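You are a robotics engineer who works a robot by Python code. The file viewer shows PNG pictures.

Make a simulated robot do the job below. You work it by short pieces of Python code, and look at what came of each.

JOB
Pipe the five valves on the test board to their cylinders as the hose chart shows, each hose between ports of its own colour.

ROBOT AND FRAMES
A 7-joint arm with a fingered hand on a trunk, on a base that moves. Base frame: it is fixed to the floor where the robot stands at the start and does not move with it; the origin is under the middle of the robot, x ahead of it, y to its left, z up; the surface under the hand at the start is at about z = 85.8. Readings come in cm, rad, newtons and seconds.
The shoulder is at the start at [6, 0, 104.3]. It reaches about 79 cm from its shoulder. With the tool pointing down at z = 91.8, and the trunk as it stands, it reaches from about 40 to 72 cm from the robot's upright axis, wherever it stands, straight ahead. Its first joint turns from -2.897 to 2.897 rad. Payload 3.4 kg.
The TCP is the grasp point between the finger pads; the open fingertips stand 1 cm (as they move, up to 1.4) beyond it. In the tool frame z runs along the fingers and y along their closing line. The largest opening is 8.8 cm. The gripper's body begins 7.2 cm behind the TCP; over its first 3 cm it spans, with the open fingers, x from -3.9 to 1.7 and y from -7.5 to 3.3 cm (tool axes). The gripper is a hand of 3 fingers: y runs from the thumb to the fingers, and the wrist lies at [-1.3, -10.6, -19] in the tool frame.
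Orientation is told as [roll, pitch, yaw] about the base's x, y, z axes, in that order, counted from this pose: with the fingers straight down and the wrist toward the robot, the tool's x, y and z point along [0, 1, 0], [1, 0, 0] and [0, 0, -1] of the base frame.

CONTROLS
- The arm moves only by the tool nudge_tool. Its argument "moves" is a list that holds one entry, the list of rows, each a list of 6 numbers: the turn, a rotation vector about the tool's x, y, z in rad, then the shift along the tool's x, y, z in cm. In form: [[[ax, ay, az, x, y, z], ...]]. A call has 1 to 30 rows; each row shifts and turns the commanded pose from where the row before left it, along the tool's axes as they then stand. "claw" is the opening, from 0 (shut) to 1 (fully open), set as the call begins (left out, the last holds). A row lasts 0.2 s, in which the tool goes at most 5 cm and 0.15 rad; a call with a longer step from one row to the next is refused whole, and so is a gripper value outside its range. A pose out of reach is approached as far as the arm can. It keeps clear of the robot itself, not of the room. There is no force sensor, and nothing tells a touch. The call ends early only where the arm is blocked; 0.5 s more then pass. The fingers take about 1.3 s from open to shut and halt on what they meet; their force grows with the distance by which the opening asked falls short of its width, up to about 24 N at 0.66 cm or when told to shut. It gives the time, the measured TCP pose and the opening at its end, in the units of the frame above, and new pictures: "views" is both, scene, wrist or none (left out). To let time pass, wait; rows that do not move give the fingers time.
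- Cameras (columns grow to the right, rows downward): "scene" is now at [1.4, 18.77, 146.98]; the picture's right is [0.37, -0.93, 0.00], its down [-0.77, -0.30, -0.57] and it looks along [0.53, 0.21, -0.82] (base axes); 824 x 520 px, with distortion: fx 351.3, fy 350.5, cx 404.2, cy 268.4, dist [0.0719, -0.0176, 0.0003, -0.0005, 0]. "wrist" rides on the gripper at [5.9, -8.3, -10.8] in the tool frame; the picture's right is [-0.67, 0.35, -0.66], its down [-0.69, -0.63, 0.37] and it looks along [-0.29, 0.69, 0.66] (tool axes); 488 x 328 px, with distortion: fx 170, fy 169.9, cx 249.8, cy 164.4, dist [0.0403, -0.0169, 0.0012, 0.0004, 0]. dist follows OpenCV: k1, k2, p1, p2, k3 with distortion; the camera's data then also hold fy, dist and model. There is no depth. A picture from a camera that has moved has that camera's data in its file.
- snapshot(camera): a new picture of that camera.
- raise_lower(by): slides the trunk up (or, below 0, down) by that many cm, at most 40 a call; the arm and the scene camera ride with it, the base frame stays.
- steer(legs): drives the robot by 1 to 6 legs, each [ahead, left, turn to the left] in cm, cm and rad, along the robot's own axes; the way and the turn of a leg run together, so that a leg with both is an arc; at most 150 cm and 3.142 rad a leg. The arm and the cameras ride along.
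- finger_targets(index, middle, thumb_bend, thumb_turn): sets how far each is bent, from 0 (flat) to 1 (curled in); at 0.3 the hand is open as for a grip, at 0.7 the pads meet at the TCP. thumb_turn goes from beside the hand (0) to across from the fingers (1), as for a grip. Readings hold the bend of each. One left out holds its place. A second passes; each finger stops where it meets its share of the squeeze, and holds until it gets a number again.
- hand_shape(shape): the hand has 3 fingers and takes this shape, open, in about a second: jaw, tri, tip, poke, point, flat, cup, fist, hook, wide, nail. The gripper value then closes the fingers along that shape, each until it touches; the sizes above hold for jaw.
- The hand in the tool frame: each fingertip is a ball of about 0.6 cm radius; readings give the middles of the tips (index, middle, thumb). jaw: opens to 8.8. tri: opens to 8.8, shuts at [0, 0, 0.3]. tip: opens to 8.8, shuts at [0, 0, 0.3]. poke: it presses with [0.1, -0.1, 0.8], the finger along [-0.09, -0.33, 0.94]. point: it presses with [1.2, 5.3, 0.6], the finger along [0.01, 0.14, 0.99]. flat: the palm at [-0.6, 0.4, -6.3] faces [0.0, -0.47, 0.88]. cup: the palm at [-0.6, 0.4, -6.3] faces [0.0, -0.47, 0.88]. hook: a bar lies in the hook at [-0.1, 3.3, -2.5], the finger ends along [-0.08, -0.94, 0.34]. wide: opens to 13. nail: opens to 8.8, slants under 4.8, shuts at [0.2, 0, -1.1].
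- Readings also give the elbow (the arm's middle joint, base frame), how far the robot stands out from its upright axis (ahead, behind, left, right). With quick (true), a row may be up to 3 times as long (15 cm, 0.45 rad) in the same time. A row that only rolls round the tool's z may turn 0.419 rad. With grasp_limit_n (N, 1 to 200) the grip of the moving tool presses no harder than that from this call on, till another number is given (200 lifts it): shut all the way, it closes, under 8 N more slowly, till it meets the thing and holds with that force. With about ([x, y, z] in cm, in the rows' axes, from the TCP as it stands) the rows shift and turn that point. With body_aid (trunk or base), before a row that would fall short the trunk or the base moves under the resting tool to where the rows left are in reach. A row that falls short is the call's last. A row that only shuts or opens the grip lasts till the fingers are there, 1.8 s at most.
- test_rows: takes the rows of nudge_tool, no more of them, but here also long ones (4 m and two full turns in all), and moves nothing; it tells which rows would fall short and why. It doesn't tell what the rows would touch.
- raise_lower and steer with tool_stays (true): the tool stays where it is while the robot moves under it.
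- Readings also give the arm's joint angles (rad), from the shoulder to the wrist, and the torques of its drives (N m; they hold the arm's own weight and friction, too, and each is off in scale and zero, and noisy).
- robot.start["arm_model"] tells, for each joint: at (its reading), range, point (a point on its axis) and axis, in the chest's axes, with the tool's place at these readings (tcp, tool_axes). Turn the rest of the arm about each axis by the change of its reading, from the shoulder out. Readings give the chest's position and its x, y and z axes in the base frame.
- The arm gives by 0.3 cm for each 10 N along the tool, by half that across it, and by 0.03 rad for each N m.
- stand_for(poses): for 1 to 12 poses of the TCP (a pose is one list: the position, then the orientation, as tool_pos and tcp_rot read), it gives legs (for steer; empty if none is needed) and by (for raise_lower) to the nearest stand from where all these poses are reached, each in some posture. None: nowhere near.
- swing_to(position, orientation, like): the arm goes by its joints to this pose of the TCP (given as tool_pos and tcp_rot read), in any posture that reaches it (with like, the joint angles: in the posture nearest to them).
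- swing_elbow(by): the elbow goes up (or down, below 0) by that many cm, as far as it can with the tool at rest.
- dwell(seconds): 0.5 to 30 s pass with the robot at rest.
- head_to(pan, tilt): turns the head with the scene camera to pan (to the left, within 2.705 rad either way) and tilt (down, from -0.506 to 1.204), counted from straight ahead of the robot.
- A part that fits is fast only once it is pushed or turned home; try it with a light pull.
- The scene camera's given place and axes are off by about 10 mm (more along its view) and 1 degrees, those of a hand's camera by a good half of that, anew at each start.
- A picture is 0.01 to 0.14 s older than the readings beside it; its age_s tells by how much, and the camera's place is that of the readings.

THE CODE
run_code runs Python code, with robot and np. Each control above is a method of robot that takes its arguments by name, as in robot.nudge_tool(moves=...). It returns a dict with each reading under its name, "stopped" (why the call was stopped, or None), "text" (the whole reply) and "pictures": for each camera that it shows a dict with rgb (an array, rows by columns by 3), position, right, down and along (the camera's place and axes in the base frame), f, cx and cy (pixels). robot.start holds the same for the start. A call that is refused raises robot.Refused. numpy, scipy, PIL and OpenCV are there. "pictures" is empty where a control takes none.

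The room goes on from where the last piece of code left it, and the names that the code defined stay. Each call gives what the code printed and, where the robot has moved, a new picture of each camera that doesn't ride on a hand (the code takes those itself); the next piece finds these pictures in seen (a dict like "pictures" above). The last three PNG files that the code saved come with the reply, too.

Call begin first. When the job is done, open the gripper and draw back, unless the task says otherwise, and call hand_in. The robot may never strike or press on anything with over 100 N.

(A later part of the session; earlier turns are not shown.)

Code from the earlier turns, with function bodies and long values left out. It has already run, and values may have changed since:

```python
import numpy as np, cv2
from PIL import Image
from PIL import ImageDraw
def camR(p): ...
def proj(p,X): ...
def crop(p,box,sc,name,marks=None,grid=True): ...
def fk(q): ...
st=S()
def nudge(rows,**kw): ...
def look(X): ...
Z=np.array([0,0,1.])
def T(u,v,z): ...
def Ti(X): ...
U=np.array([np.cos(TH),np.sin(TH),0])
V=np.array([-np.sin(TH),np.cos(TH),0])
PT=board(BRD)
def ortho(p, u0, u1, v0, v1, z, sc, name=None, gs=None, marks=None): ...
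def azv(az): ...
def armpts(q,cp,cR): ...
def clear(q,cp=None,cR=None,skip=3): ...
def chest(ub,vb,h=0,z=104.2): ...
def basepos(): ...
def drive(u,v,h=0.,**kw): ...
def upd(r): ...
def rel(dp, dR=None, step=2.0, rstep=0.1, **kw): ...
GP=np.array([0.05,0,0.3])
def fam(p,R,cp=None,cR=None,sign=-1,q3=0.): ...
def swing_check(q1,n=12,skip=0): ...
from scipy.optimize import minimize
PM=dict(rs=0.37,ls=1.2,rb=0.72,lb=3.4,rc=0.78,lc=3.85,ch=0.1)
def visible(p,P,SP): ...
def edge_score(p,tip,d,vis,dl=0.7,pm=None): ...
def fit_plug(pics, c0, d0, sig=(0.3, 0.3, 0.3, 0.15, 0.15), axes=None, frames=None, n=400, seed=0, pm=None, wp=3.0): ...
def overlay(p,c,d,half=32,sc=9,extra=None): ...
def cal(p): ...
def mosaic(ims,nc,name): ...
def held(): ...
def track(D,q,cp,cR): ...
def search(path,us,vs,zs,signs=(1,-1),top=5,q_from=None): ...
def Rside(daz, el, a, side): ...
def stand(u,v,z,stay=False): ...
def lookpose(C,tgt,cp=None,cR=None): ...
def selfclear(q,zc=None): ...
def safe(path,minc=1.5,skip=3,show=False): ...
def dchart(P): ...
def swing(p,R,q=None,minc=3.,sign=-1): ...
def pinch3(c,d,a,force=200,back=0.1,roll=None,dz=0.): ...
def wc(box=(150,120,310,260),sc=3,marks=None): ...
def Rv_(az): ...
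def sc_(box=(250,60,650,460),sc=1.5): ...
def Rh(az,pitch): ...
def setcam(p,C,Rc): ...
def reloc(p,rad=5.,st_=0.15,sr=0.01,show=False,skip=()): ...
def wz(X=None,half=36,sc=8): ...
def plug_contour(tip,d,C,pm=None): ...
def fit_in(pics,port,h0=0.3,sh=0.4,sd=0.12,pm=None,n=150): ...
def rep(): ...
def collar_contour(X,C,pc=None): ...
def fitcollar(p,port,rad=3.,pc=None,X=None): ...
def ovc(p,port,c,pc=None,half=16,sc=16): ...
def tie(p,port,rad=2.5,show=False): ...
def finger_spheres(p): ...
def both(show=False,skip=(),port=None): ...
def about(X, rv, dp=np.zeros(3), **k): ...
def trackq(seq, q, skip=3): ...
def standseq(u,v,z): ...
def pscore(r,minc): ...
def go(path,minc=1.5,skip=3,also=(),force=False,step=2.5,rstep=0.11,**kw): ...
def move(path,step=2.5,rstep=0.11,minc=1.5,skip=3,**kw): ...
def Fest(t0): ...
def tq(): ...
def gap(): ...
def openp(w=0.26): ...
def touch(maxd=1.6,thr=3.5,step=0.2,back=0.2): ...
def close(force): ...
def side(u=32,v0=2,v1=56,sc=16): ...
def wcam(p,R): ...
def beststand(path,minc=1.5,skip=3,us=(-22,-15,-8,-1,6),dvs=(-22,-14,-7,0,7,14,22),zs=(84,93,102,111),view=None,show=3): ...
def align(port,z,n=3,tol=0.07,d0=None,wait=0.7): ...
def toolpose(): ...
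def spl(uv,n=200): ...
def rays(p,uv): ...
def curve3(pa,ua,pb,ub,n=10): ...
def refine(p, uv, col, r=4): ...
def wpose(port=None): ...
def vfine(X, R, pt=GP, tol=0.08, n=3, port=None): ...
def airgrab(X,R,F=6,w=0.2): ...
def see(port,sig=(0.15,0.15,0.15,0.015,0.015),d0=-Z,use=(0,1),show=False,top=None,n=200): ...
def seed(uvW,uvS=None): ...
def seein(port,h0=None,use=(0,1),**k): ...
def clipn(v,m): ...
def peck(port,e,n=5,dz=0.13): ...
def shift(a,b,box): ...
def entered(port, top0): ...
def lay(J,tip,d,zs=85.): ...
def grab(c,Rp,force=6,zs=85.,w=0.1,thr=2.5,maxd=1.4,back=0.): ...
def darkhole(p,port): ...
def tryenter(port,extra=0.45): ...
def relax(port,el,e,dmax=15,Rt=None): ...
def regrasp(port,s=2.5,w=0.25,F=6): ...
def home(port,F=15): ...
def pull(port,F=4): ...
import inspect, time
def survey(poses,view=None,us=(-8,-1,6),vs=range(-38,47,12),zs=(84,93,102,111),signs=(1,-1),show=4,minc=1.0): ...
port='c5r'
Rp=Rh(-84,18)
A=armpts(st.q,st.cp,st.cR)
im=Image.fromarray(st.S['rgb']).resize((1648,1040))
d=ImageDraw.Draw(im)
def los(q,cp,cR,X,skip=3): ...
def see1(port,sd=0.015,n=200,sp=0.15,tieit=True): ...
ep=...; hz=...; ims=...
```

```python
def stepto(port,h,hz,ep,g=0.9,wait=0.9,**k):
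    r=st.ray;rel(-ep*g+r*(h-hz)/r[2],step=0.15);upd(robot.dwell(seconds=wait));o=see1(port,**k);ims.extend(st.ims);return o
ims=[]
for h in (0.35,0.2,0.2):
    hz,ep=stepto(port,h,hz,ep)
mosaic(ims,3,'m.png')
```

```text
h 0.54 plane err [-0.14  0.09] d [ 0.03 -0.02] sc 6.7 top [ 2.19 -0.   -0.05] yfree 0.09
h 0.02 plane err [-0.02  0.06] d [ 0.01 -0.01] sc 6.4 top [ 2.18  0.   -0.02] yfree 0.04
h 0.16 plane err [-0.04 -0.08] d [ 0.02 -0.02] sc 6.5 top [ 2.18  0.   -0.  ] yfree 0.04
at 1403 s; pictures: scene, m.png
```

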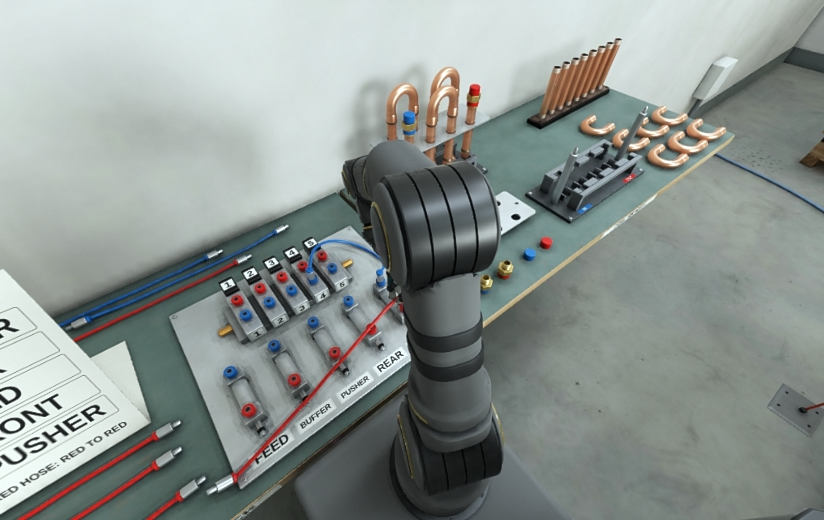

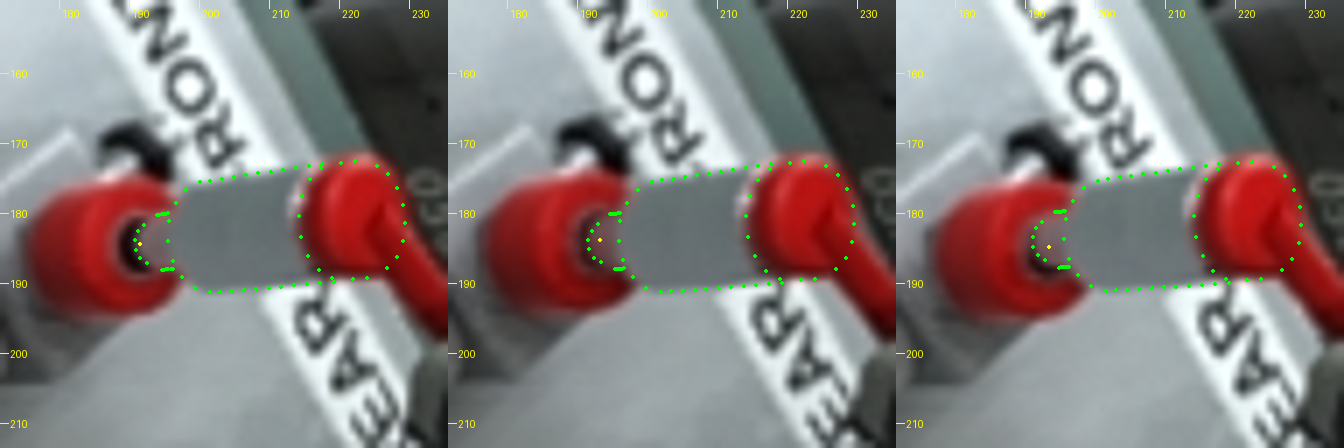

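```python
ims=[]
for h in (0.0,-0.2):
    hz,ep=stepto(port,h,hz,ep,g=0.6,sd=0.05);print(Ti(st.fp-PT[port]).round(2),Ti(st.p-PT[port]).round(2),list(st.W.get('m',[])))
rel(-Z*0.25,step=0.1);upd(robot.dwell(seconds=0.5));hz,ep=see1(port,sd=0.05);ims+=st.ims
mosaic(ims,3,'m.png')
```

```text
h 0.08 plane err [0.04 0.08] d [ 0.01 -0.01] sc 6.3 top [ 2.18 -0.   -0.05] yfree 0.10
[-0.22  2.27  4.68] [-0.17  2.4   4.63] ['c4r']
h -0.14 plane err [-0.09  0.06] d [-0. -0.] sc 6.3 top [2.2  0.   0.01] yfree 0.00
[-0.5   2.27  4.56] [-0.44  2.37  4.5 ] ['c3r', 'c4r']
h -0.38 plane err [-0.08  0.03] d [-0.04  0.  ] sc 6.4 top [ 2.13  0.   -0.1 ] yfree 0.03
at 1410 s; pictures: scene, m.png
```

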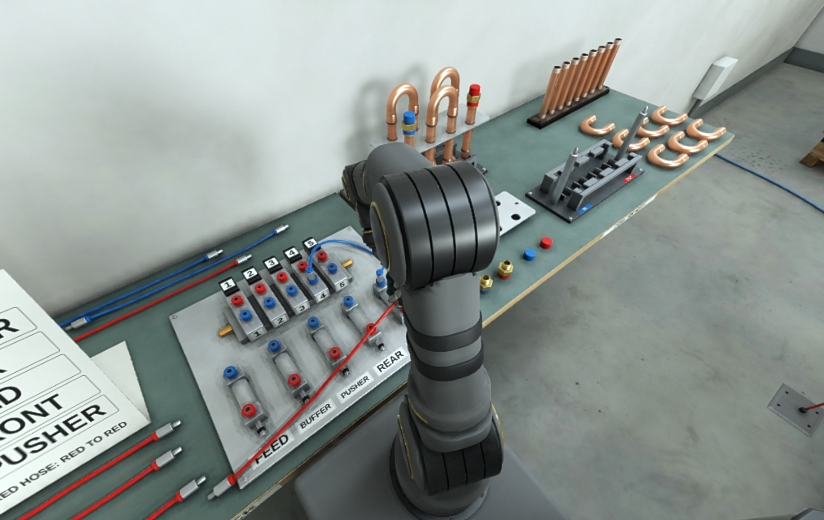

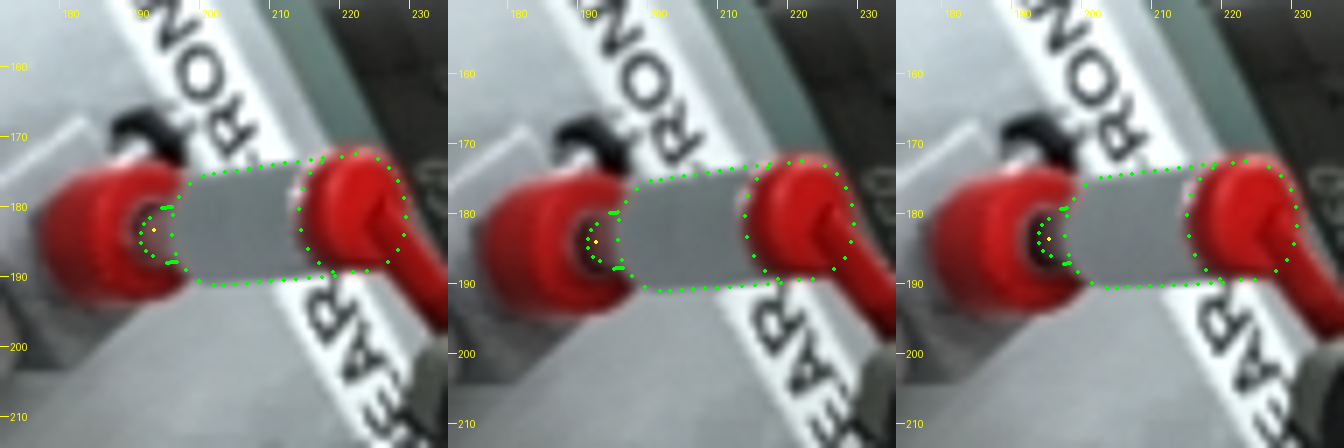

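```python
both(True,skip=(port,),port=port)
a=np.clip(st.W['rgb'].astype(float)/255,0,1)**0.6;Wg=dict(st.W);Wg['rgb']=(a*255).astype(np.uint8)
mosaic([crop(Wg,(175,165,215,205),20,None),crop(st.S,(384,280,424,320),20,None,proj(st.S,PT[port]))],2,'m.png')
print(PM if 'PM' in globals() else None)
```

```text
reloc ['c3r'] dt [-0.04 -0.04 -0.02] dr [-0.005  0.001  0.007] res 0.02
reloc ['c1b', 'c2b', 'c3b', 'c4b', 'c1r', 'c2r', 'c3r', 'v1b', 'v2b', 'v3b', 'v5b', 'v1r', 'v2r', 'v3r', 'v4r', 'v5r'] dt [ 0.05 -0.03  0.01] dr [-0.    -0.001 -0.   ] res 0.31
tie [ 2.26 -1.76] 6.5
{'rs': 0.37, 'ls': 1.2, 'rb': 0.72, 'lb': 3.4, 'rc': 0.7, 'lc': 3.87, 'ch': 0.1}
at 1414 s; pictures: m.png
```

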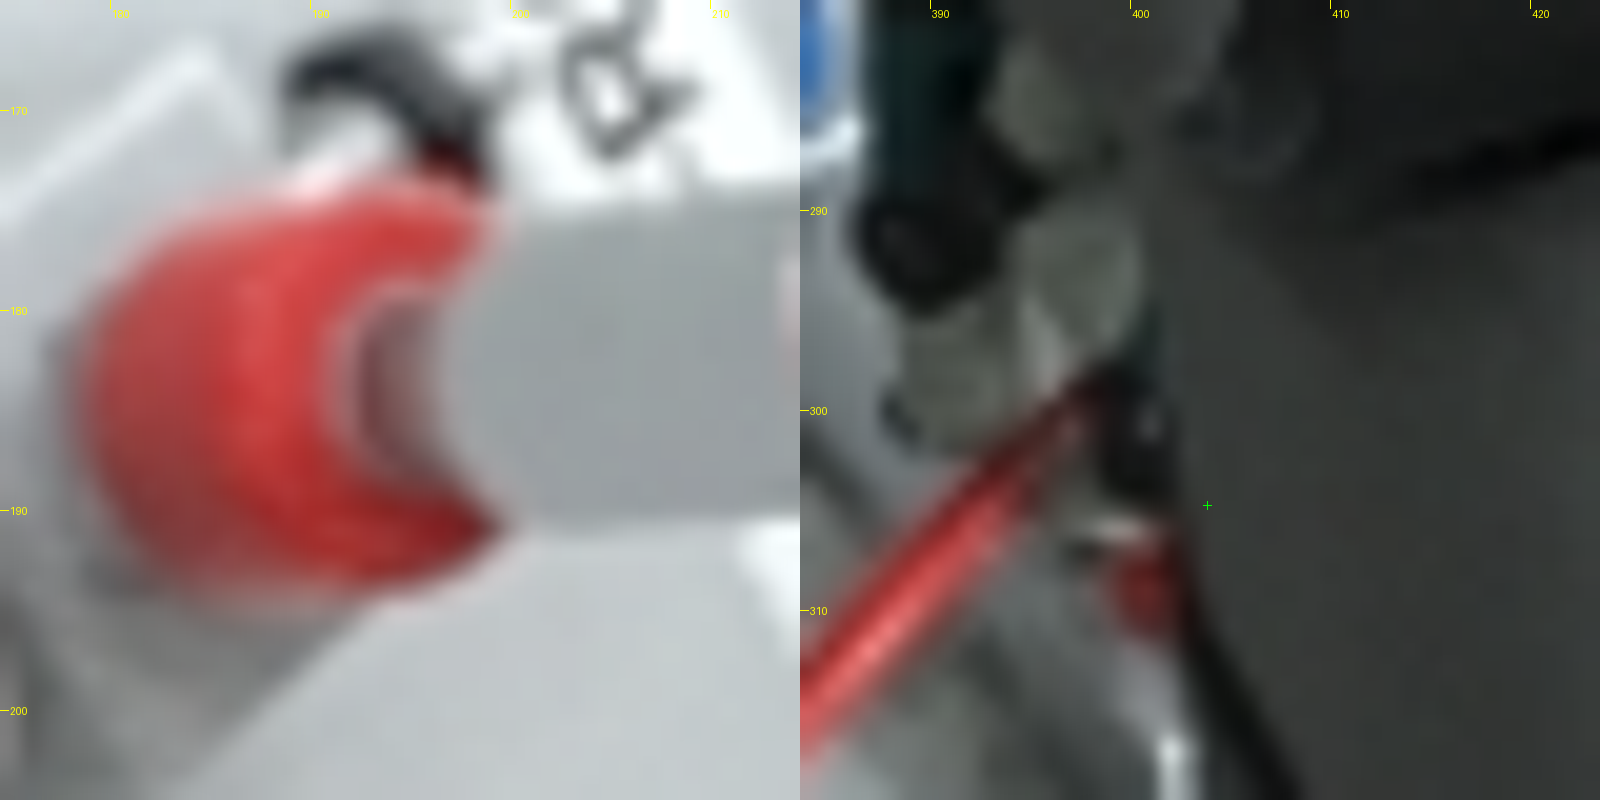

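```python
def fit_in(pics,port,h0=0.3,sh=0.4,sd=0.12,pm=None,n=150,prior=None):
    P0_=PT[port];rng=np.random.default_rng(0);SP=[finger_spheres(p) for p in pics]
    def pose(x):
        d=-Z+x[1]*sd*U+x[2]*sd*V;d/=np.linalg.norm(d);h=h0+x[0]*sh;return P0_+d*h,d,h
    x=np.zeros(3)
    for dl,nn,sp in [(1.2,n,1.),(0.7,0,0)]:
        tip,d,h=pose(x);vis=[]
        for p,sp_ in zip(pics,SP):
            P,N,K=plug_contour(tip,d,p['position'],pm);vis.append(visible(p,P,sp_)&(K!=3)&(K!=0))
        def f(x):
            tp_,d_,h_=pose(x)
            return -sum(edge_score(p,tp_,d_,v,dl,pm) for p,v in zip(pics,vis))+0.5*(x@x)+(prior(tp_-d_*3.87) if prior else 0)
        c=np.vstack([x,x+rng.normal(size=(nn,3))*sp]);c=c[np.argsort([f(k) for k in c])[:3]]
        r=min([minimize(f,k,method='Nelder-Mead',options=dict(initial_simplex=np.vstack([k,k+0.2*np.eye(3)]),xatol=0.02,fatol=0.05,maxfev=150)) for k in c],key=lambda r:r.fun);x=r.x
    return (*pose(x),-r.fun)
st.mono=True;st.held=True
def seein(port,h0=None,use=(0,1),**k):
    h0=getattr(st,'h',0.3) if h0 is None else h0
    if st.mono:
        wpose(port);pics=[st.W]
        if st.held: k['prior']=lambda top:4*0.5*(((top-st.tp)@st.tR[:,1]-st.y0)/0.1)**2
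    else:
        W,S=both(skip=(port,),port=port);toolpose();pics=[[W,S][i] for i in use]
    tip,d,h,sc=fit_in(pics,port,h0,**k);st.h=h;st.d=d;top=tip-d*3.87;c=tip-2.3*d;st.c=c;st.top=st.tR.T@(top-st.tp);st.sc=sc;st.J=top
    print('depth %.2f'%h,'top off',Ti(top-PT[port])[:2].round(2),'tool top',st.top.round(2),'pinch-J',Ti(st.tp+st.tR@GP-top).round(2),'gap %.2f'%gap(),'sc %.0f'%sc,'dark %.2f'%darkhole(st.W,port))
    st.ims=[overlay(st.W,c,d,32,7,[PT[port]])]+([] if st.mono else [overlay(st.S,c,d,14,16,[PT[port]])])
    return (top-PT[port])*[1,1,0]
ims=[];e=seein(port,0.22,sh=0.15,sd=0.06);ims+=st.ims
print(safe([(st.p-Z*1.5-azv(-84)*-0.8,Rh(-84,34))],show=True))
e=relax(port,-20,e,12,Rh(-84,26))
mosaic(ims,3,'m.png')
```

```text
depth 0.29 top off [-0.15  0.19] tool top [ 2.13 -0.02 -0.18] pinch-J [-0.3   2.1   0.17] gap 1.51 sc 283 dark 0.00
path: end q [0.5  0.41 0.01 1.84 0.03 1.73 2.33] clear (5.4, 'cyl', 3) self 10.6
True
depth 0.33 top off [-0.03  0.13] tool top [ 1.86 -0.01 -0.74] pinch-J [-0.28  2.04 -0.3 ] gap 1.51 sc 270 dark 0.00
depth 0.24 top off [-0.03 -0.1 ] tool top [ 1.56 -0.02 -1.13] pinch-J [-0.26  1.96 -0.64] gap 1.51 sc 268 dark 0.00
at 1420 s; pictures: scene, m.png
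```

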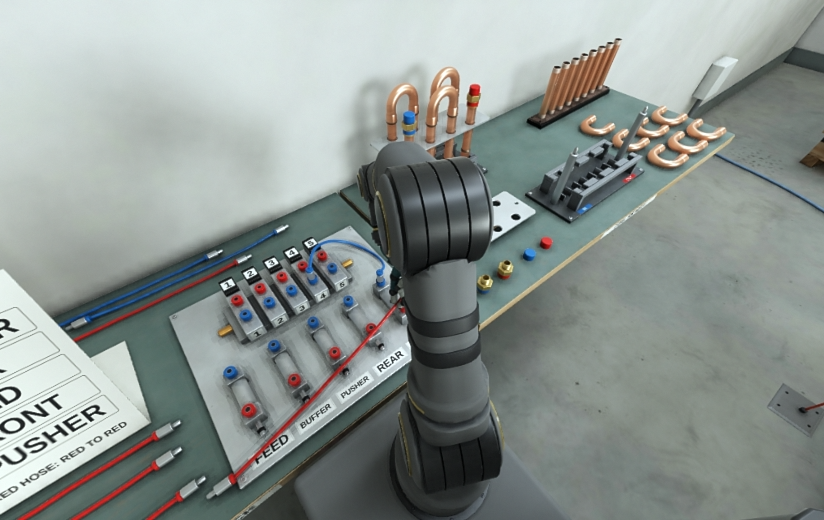

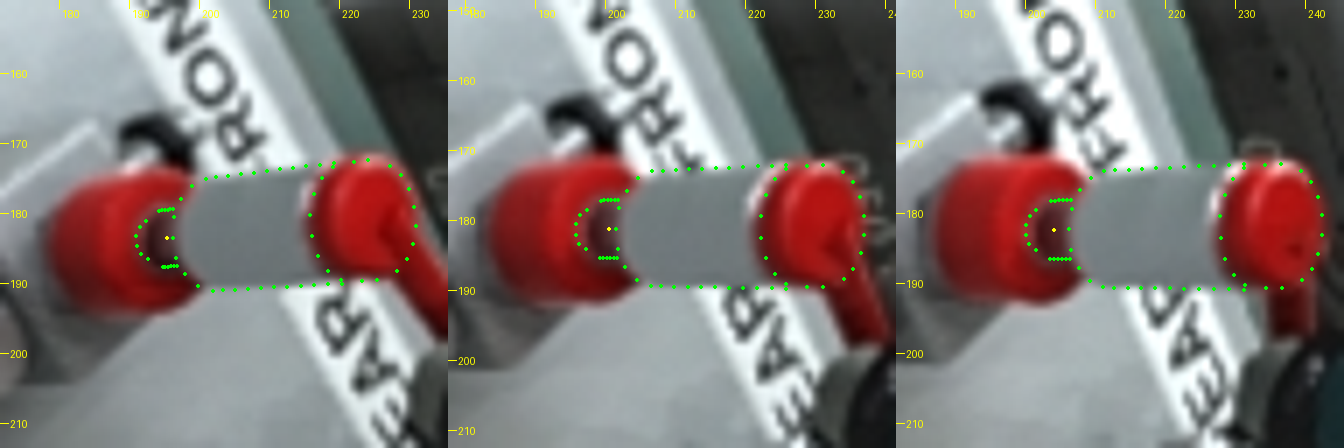

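```python
ims=[];e=relax(port,-50,e,12,Rh(-84,36))
mosaic(ims,3,'m.png');print(st.q.round(2))
```

```text
depth 0.28 top off [-0.05  0.08] tool top [ 1.11 -0.07 -1.53] pinch-J [-0.3   1.81 -1.07] gap 1.51 sc 253 dark 0.00
depth 0.37 top off [0.07 0.07] tool top [ 0.61 -0.07 -1.63] pinch-J [-0.23  1.5  -1.31] gap 1.51 sc 238 dark 0.00
depth 0.32 top off [ 0.1 -0.2] tool top [ 0.32 -0.05 -1.79] pinch-J [-0.21  1.42 -1.54] gap 1.51 sc 241 dark 0.00
[0.51 0.44 0.02 1.81 0.02 1.74 2.26]
at 1423 s; pictures: scene, m.png
```

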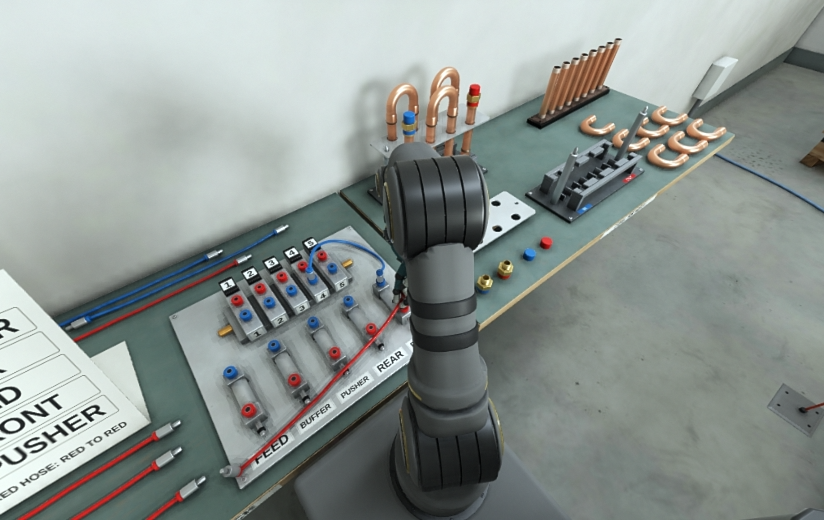

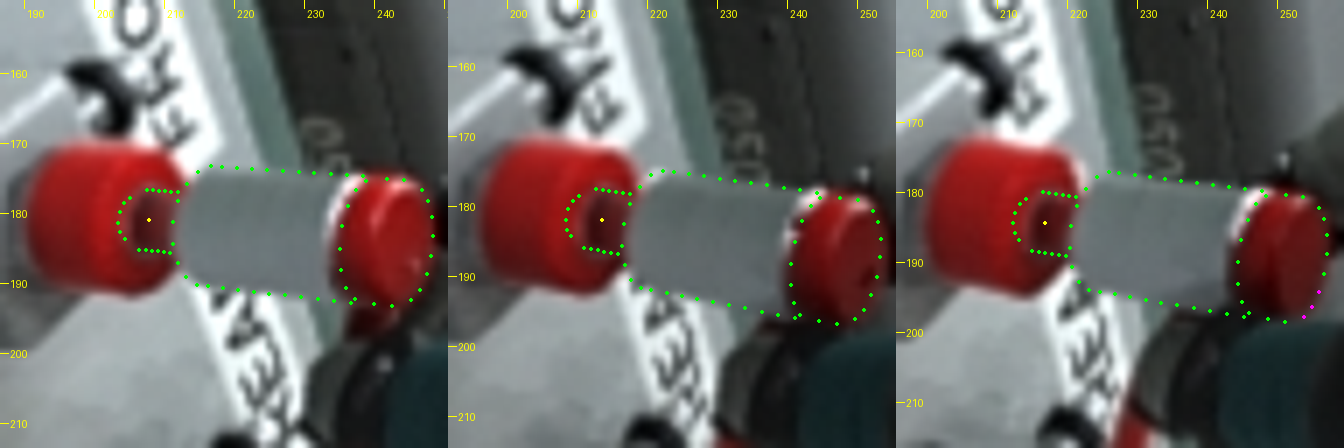

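```python
ims=[];t0=tq()
for i in range(2):
    rel(-Z*0.2-clipn(e,0.15)*0.5,step=0.1);print(Ti(Fest(t0)).round(1));e=seein(port,st.h+0.05,sh=0.15,sd=0.06);ims+=st.ims
mosaic(ims,3,'m.png')
```

```text
[-0.  -0.9  2.3]
depth 0.35 top off [0.08 0.04] tool top [ 0.04 -0.05 -1.85] pinch-J [-0.18  1.24 -1.75] gap 1.51 sc 226 dark 0.00
[ 0.1 -0.4  3. ]
depth 0.38 top off [0.06 0.08] tool top [-0.03 -0.08 -1.93] pinch-J [-0.21  1.22 -1.85] gap 1.51 sc 211 dark 0.00
at 1425 s; pictures: scene, m.png
```

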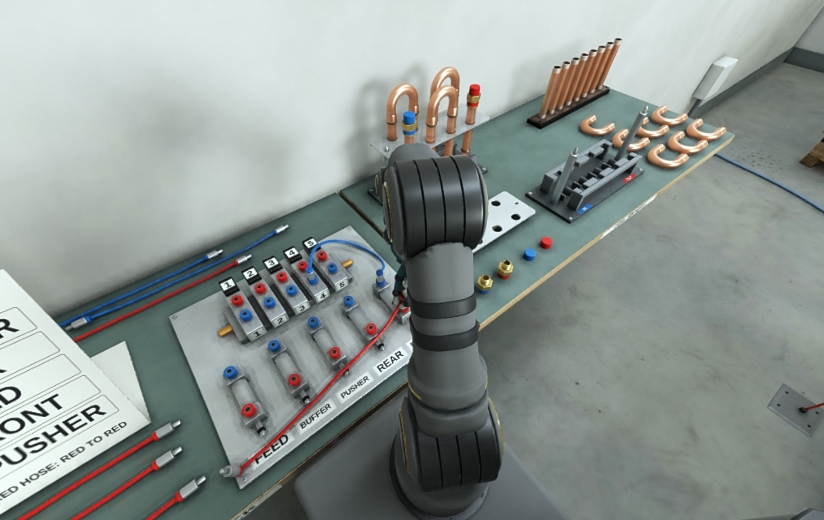

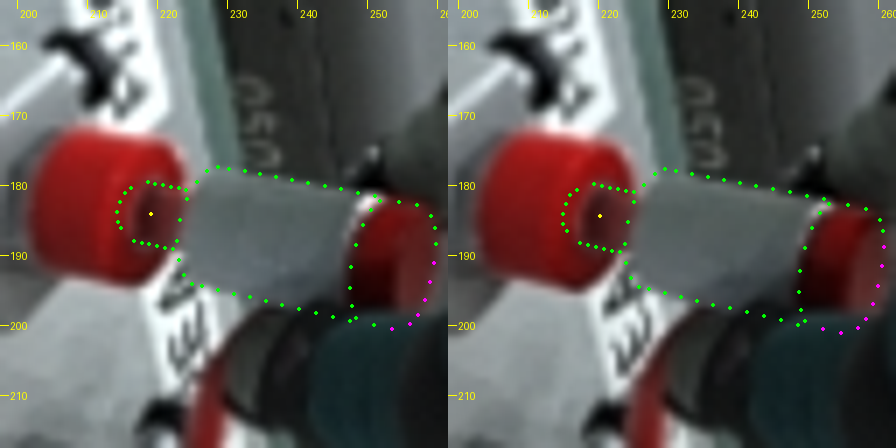

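```python
ims=[];nudge([[0]*6]*3,claw=0.,grasp_limit_n=14);upd(robot.dwell(seconds=0.6));print(gap(),Ti(Fest(t0)).round(1))
for i in range(2):
    rel(-Z*0.2,step=0.1);print(Ti(Fest(t0)).round(1));e=seein(port,st.h+0.05,sh=0.2,sd=0.05);ims+=st.ims
    if st.h>0.55: break
mosaic(ims,3,'m.png')
```

```text
1.6099999999999999 [-0.3 -0.2  1.9]
[ 0.2 -0.3  4.9]
depth 0.45 top off [0.01 0.3 ] tool top [-0.24 -0.06 -1.82] pinch-J [-0.17  0.97 -1.9 ] gap 1.61 sc 203 dark 0.00
[-0.5  0.2  6.7]
depth 0.53 top off [-0.1   0.44] tool top [-0.43 -0.11 -1.92] pinch-J [-0.19  0.88 -2.08] gap 1.61 sc 190 dark 0.00
at 1429 s; pictures: scene, m.png
```

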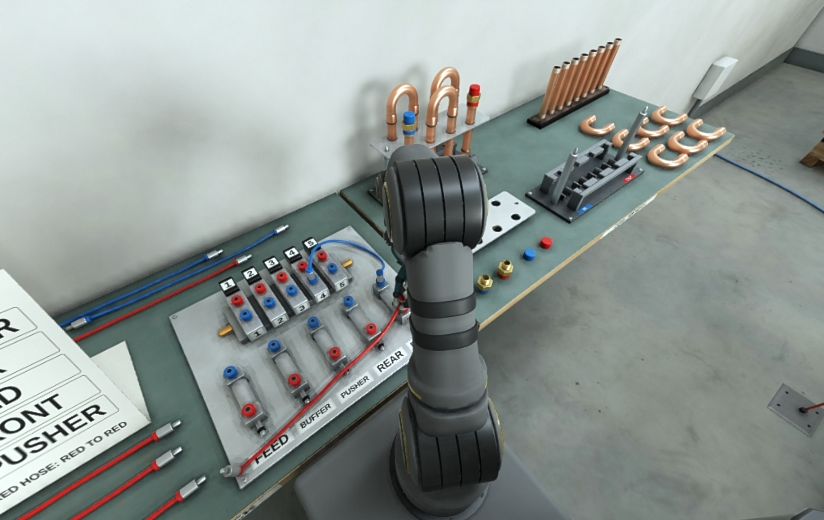

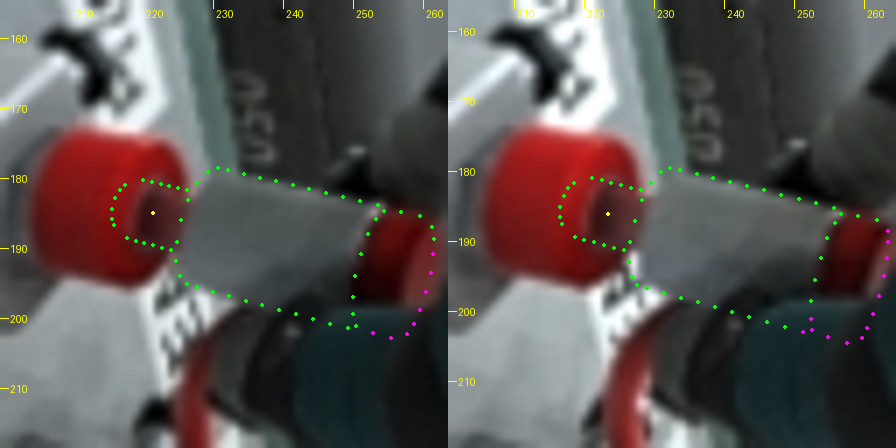

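```python
ims=[]
for i in range(2):
    rel(-e*0.8,step=0.1);print(Ti(Fest(t0)).round(1));e=seein(port,st.h+0.05,sh=0.2,sd=0.05);ims+=st.ims
    if np.linalg.norm(e)<0.15: break
mosaic(ims,3,'m.png')
```

```text
[-0.7  1.3  3.1]
depth 0.62 top off [ 0.02 -0.04] tool top [-0.3  -0.07 -1.92] pinch-J [-0.17  1.   -2.01] gap 1.61 sc 195 dark 0.12
at 1430 s; pictures: scene, m.png
```

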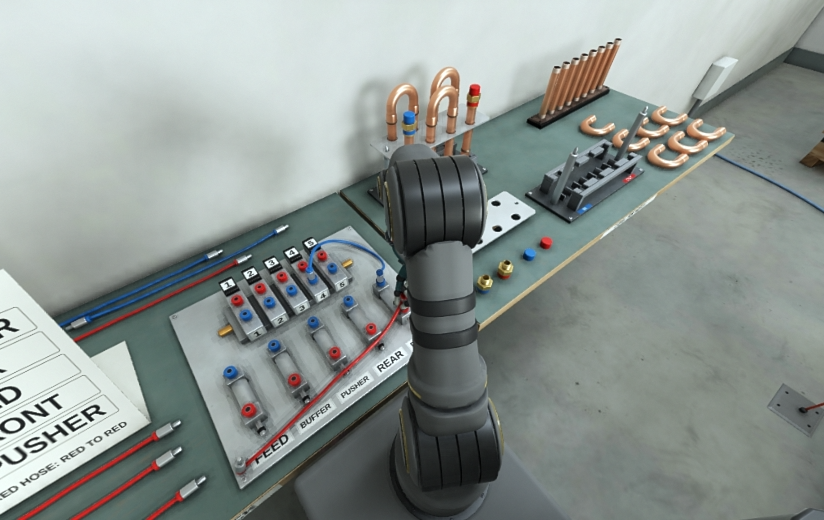

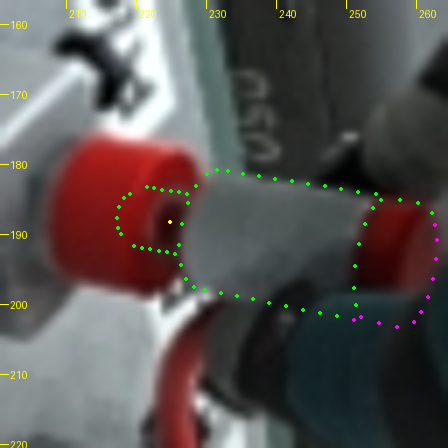

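```python
ims=[];st.held=False
ok=regrasp(port);print(ok)
mosaic(ims,3,'m.png')
```

```text
depth 0.60 top off [0.07 0.14] tool top [-0.56 -0.1  -1.91] pinch-J [-0.17  0.78 -2.15] gap 3.51 sc 178 dark 0.22
err [-0.    0.05  0.04]
gap 2.18 [[0.02, 1.14, 0.31], [-0.85, -0.28, -4.74], [0.01, -1.04, 0.2]]
True
at 1434 s; pictures: scene, m.png
```

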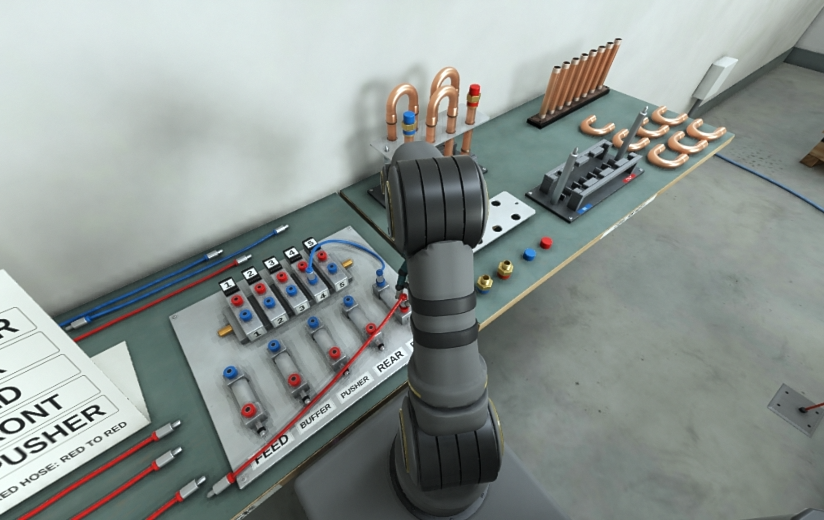

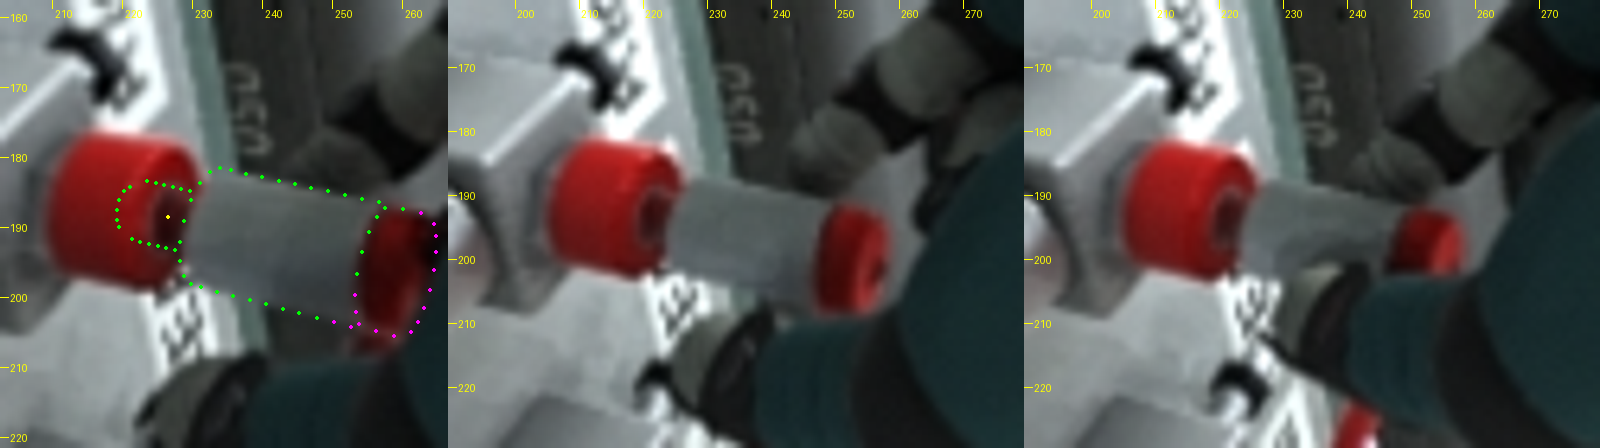

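```python
ims=[];home(port);pull(port)
rel(Z*8,step=1.5)
p=cal(look(T(35,-10,85)));ortho(p,22,70,-48,20,85.8,16,'o.png')
mosaic(ims,3,'m.png')
```

```text
[(0.12, 3.7), (0.31, 0.8), (0.33, 5.5), (0.49, 11.2), (0.83, 9.5), (0.95, 11.0), (1.11, 16.3), (1.25, 17.1)] [[0.01, 1.05, 0.27], [-0.73, -0.19, -4.89], [0.17, -0.93, 0.19]]
pull [-3.5, -3.8, -3.5]
depth 1.26 top off [0.02 0.04] tool top [0.16 0.07 0.28] pinch-J [0.05 0.11 0.05] gap 3.49 sc 255 dark 0.00
at 1455 s; pictures: scene, o.png, m.png
```

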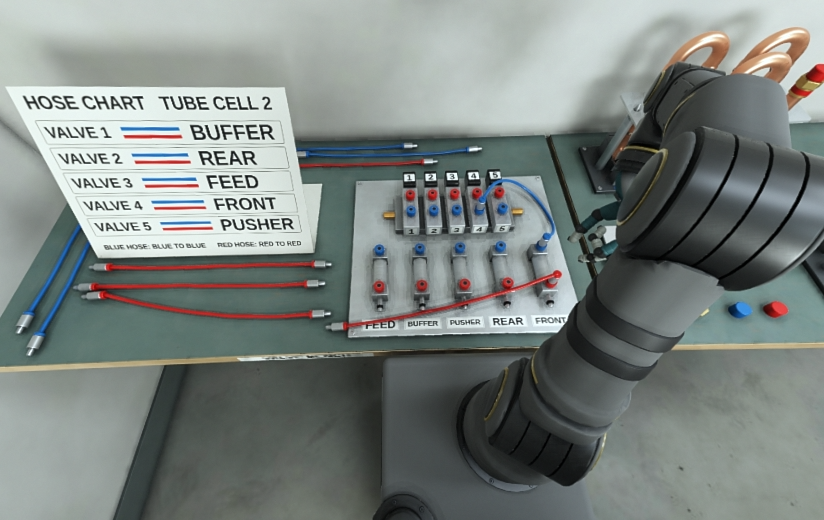

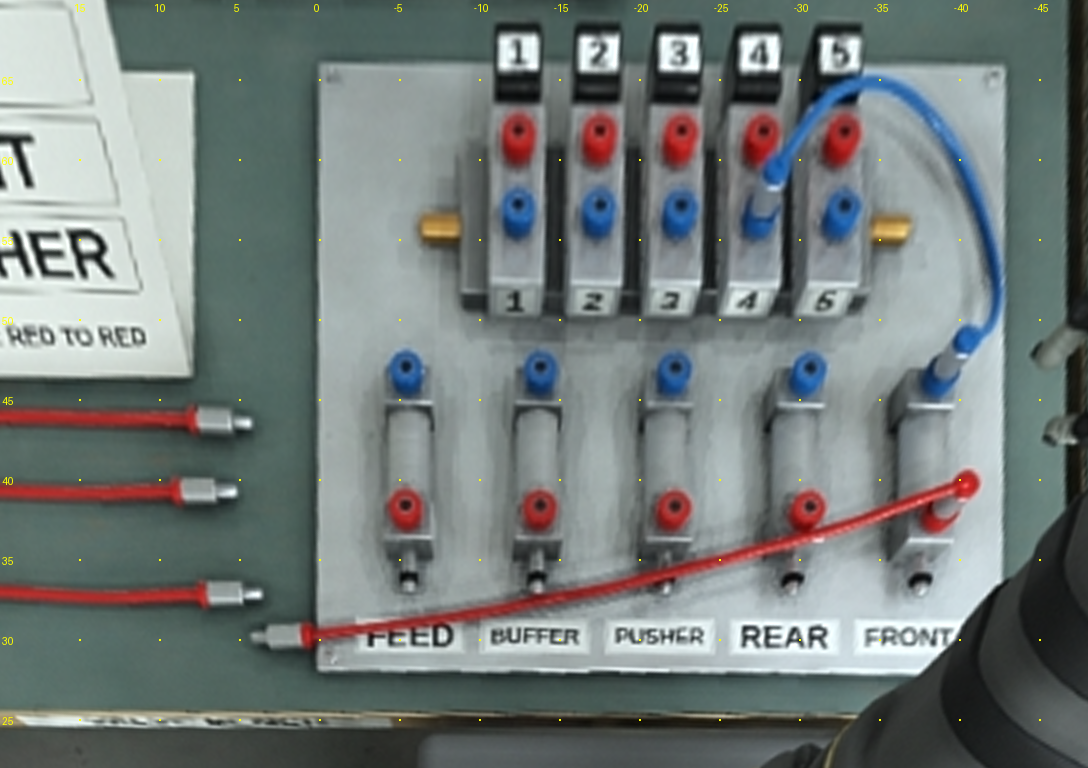

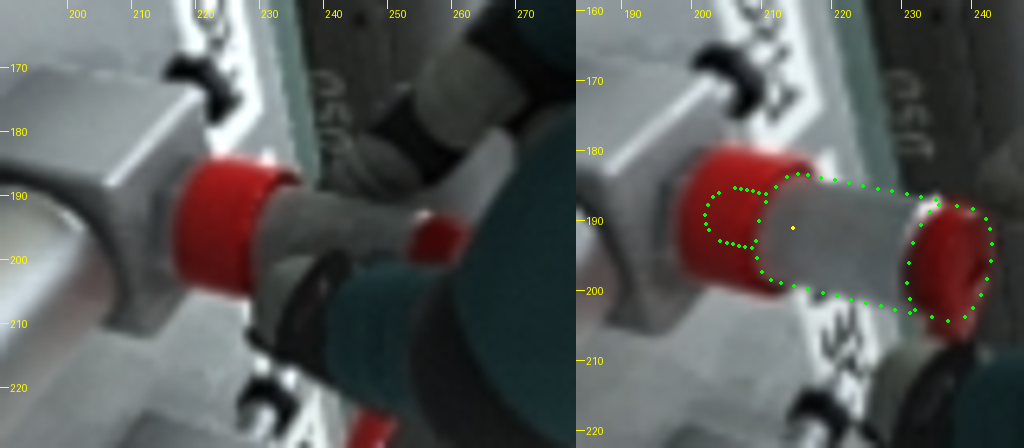

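```python
X=T(30.5,-2,86.4);port='v4r';Xp=PT[port]-azv(160)*1.9
t=time.time()
o=survey([(X+Z*5,Rv_(97)),(X,Rv_(97)),(X+Z*14,Rh(105,10)),(T(45,-18,108),Rh(135,15)),(Xp+Z*8,Rh(160,18)),(Xp+Z*2,Rh(160,36))],us=(-8,-1,6),vs=range(-38,0,7),zs=(93,102,111),signs=(1,),show=6,minc=-0.5)
print(time.time()-t)
```

```text
1.9 (-8, -31, 102) 1 0.47 0.48 (-0.3, 'cyl', 3) [ 0.07  0.62  0.04  1.43  0.96  0.53 -2.2 ] 
    1.81 (-1, -38, 93) 1 0.65 0.56 (-0.3, 'cyl', 3) [-0.43  0.28 -0.36  1.66  0.88  0.56 -1.92] 
    1.72 (-1, -38, 102) 1 0.57 0.4 (-0.3, 'cyl', 3) [-0.27  0.39 -0.18  1.8   1.27  0.4  -2.38] 
    1.72 (6, -38, 93) 1 0.55 0.47 (-0.3, 'cyl', 3) [-1.42  0.02 -1.29  1.97  0.81  0.47 -1.9 ] 
    1.61 (-1, -31, 93) 1 0.39 0.75 (-0.3, 'cyl', 3) [-0.63  0.34 -0.82  1.67  1.16  0.78 -2.2 ] 
    1.58 (-8, -38, 102) 1 0.51 0.36 (-0.3, 'cyl', 3) [ 0.14  0.66  0.35  1.41  0.51  0.36 -1.8 ] 
4.74285101890564
at 1455 s; pictures: none, as the robot has not moved
```

```python
def tohover(X,R,stnd,sign=1,zsafe=104,via=None):
    # empty hand: rise, drive, swing to above X, come down
    if st.p[2]<zsafe-3:
        try: move([(st.p+Z*(zsafe-3-st.p[2]),st.R)])
        except RuntimeError: upd(robot.raise_lower(by=float(zsafe-3-st.p[2])))
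    u,v,z=stnd;b=basepos();cp,cR=chest(u,v,0,z);q=fam(X,R,cp,cR,sign=sign);dz=max(0,zsafe-X[2])
    if z+dz>122: dz=122-z
    # the same posture, with the trunk dz higher
    if z+dz>st.cp[2]: stand(b[0],b[1],z+dz)
    zc=st.cp[2]
    for k in (0,1):
        bb=basepos();c=swing_check(q)
        ok=min(clear(q if k==0 else st.q,*chest(*(np.array(bb[:2])+t*(np.array([u,v])-bb[:2])),0,zc),0)[0] for t in np.linspace(0,1,8))
        if k==0 and c[0][0]>3 and c[1][:,2].min()>99 and ok>3:
            pp,RR=fk(q)[:2];swing(st.cp+st.cR@pp,st.cR@RR,q);drive(u,v);break
        if k==1:
            if ok<3: raise RuntimeError('drive not clear %s'%ok)
            drive(u,v);c=swing_check(q)
            if c[1][:,2].min()<99: raise RuntimeError('swing low %s'%c[1].round(0))
            pp,RR=fk(q)[:2];swing(st.cp+st.cR@pp,st.cR@RR,q)
    cl=clear(st.q,*chest(u,v,0,z),3)
    if cl[0]<0.5: raise RuntimeError('low clearance %s'%(cl,))
    stand(u,v,z);move([(X,R)],minc=0.3);print('at',Ti(st.p).round(1),st.q.round(2))
X=T(30.8,-4,93)
o=survey([(X,Rv_(97)),(T(30.5,-2,86.4),Rv_(97)),(T(30.5,-2,100),Rh(105,10))],us=(-8,-1,6),vs=range(-31,0,5),zs=(87,93,99),signs=(1,),show=6,minc=-0.5)
```

```text
2.0 (-8, -31, 87) 1 0.67 0.81 (-0.3, 'cyl', 3) [-0.86  0.06  0.06  1.42 -0.53  1.24  0.67] 
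    2.0 (-8, -31, 93) 1 0.56 0.66 (-0.3, 'cyl', 3) [-0.85  0.04  0.07  1.64 -0.58  1.07  0.78] 
    1.99 (-8, -31, 99) 1 0.48 0.53 (-0.3, 'cyl', 3) [-0.84  0.06  0.08  1.81 -0.65  0.92  0.91] 
    1.99 (-8, -26, 87) 1 0.52 0.74 (-0.3, 'cyl', 3) [-0.75 -0.09  0.07  1.59 -0.48  1.18  0.58] 
    1.99 (-8, -26, 93) 1 0.4 0.59 (-0.3, 'cyl', 3) [-0.74 -0.11  0.07  1.8  -0.53  1.01  0.68] 
    1.99 (-1, -31, 87) 1 0.51 0.9 (-0.3, 'cyl', 3) [-1.03 -0.09  0.05  1.59 -0.58  1.32  0.82]
at 1455 s; pictures: none, as the robot has not moved
```

```python
openp(0.2)
tohover(T(30.8,-3,92),Rv_(97),(-6,-28,95))
wpose();look(T(30,0,86))
ortho(st.W,25,37,-8,6,86.15,60,'o.png')
```

```text
swung [-0.77 -0.11  0.04  2.12 -0.61  0.69  1.04] dq 0.08 (8.3, 'valves', 0)
base [ -5.874 -28.176  -0.009]
at [30.9 -3.  91.8] [-0.78 -0.12  0.05  2.14 -0.62  0.68  1.05]
at 1465 s; pictures: scene, o.png
```

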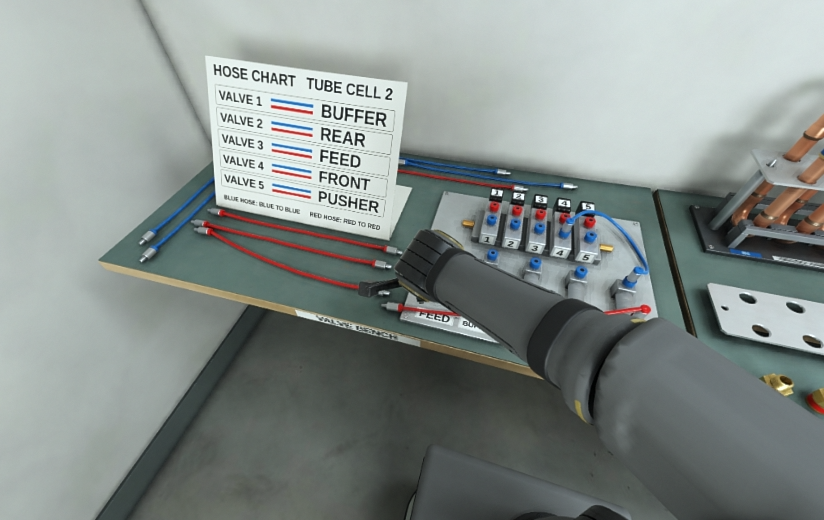

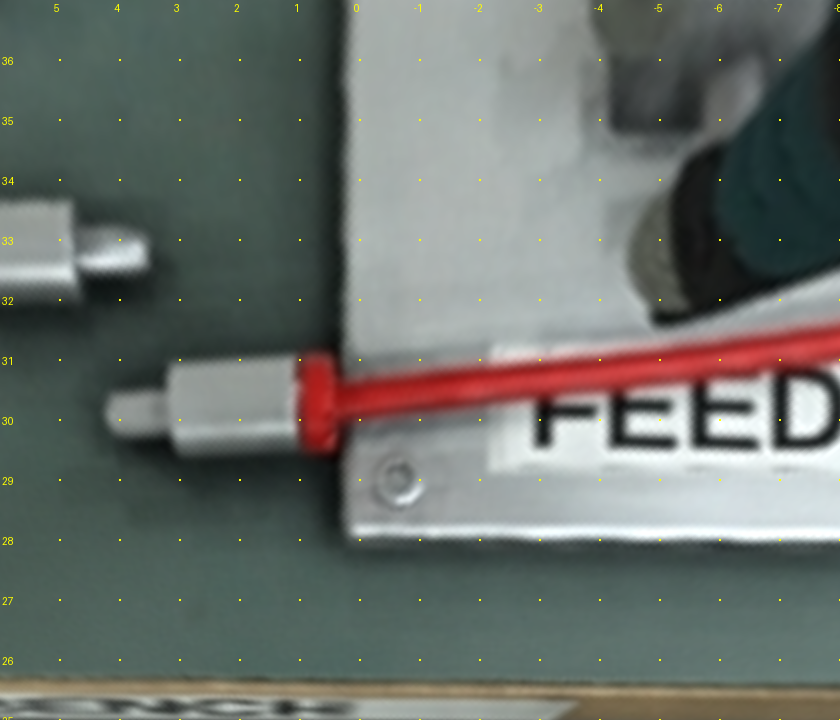

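```python
def pinch(u,v,az,zs=85.,F2=9,z=None):
    # (u,v) read in the ortho picture of st.W
    X=T(u,v,zs+0.4);dR=camR(st.wp)@camR(st.W).T;X2=st.wp['position']+dR@(X-st.W['position']);print('frame shift',Ti(X2-X).round(2))
    ok=grab(X2,Rv_(az),6,zs=zs,back=0.08);ims[:]=[st.im0,st.im1]
    if ok:
        rel(Z*1,step=0.4);g1=gap();rel(Z*2,step=0.6);g2=gap();nudge([[0]*6]*2,claw=0.,grasp_limit_n=F2);ims.append(wc((190,160,290,240),5));print(g1,g2,gap())
    mosaic(ims,3,'m.png');return ok and gap()>1.25
pinch(30.58,-1.85,96.6,85.8)
```

```text
frame shift [-0.01 -0.05  0.06]
touch at z 86.42 F 6.8
err [ 0.11 -0.02 -0.02] open 2.06
gap 1.41 [[0.14, 0.63, 0.33], [-0.69, -0.18, -4.95], [0.03, -0.78, 0.24]]
1.17 1.17 1.18
at 1482 s; pictures: scene, m.png
```

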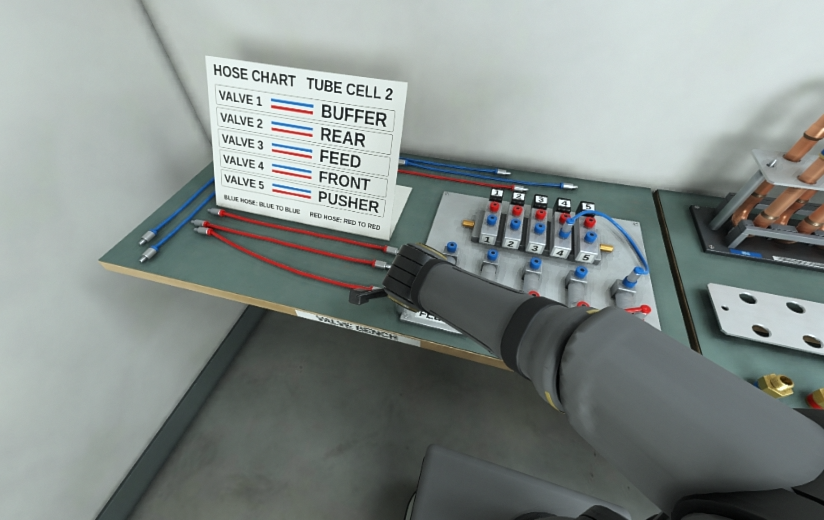

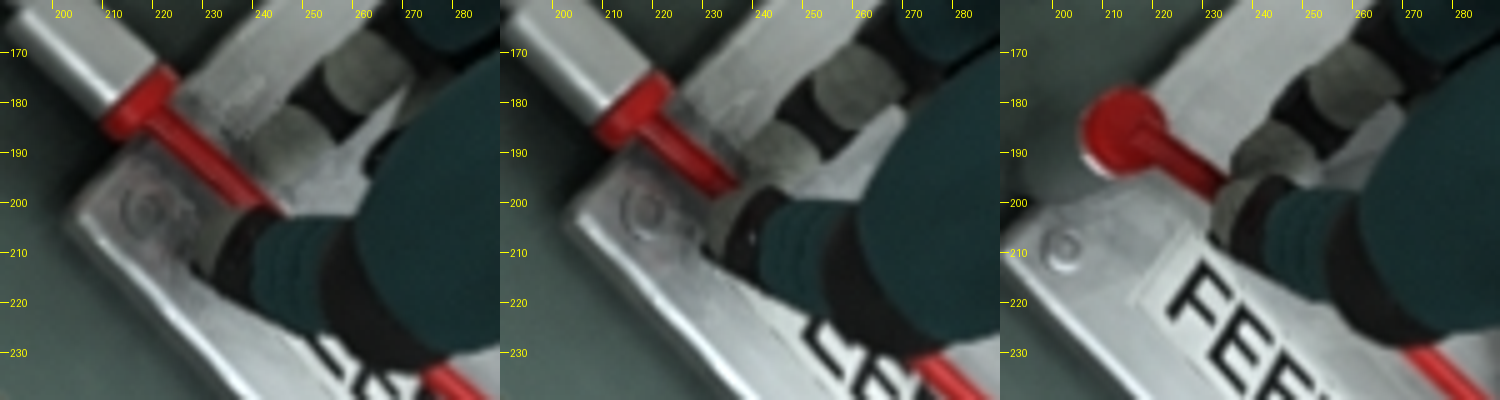

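```python
move([(T(31,-2.3,95),Rv_(95)),(T(41,-2.3,95),Rv_(84)),(T(41,-1.9,89.3),Rv_(83))],step=1.,minc=-1)
ims=[wc((170,140,290,250),5)];print(gap())
openp(0.2);ims.append(wc((170,140,290,250),5))
move([(T(40.7,-3,94),Rv_(83))],step=1.,minc=-1);wpose();A=st.W
move([(T(45,-3,94),Rv_(83))],step=1.,minc=-1);wpose();B=st.W
ims+=[crop(A,(130,120,290,260),4,None),crop(B,(130,120,290,260),4,None)]
mosaic(ims,2,'m.png')
```

```text
through err [-0.104  0.529  0.37 ]
0.62
at 1493 s; pictures: scene, m.png
```

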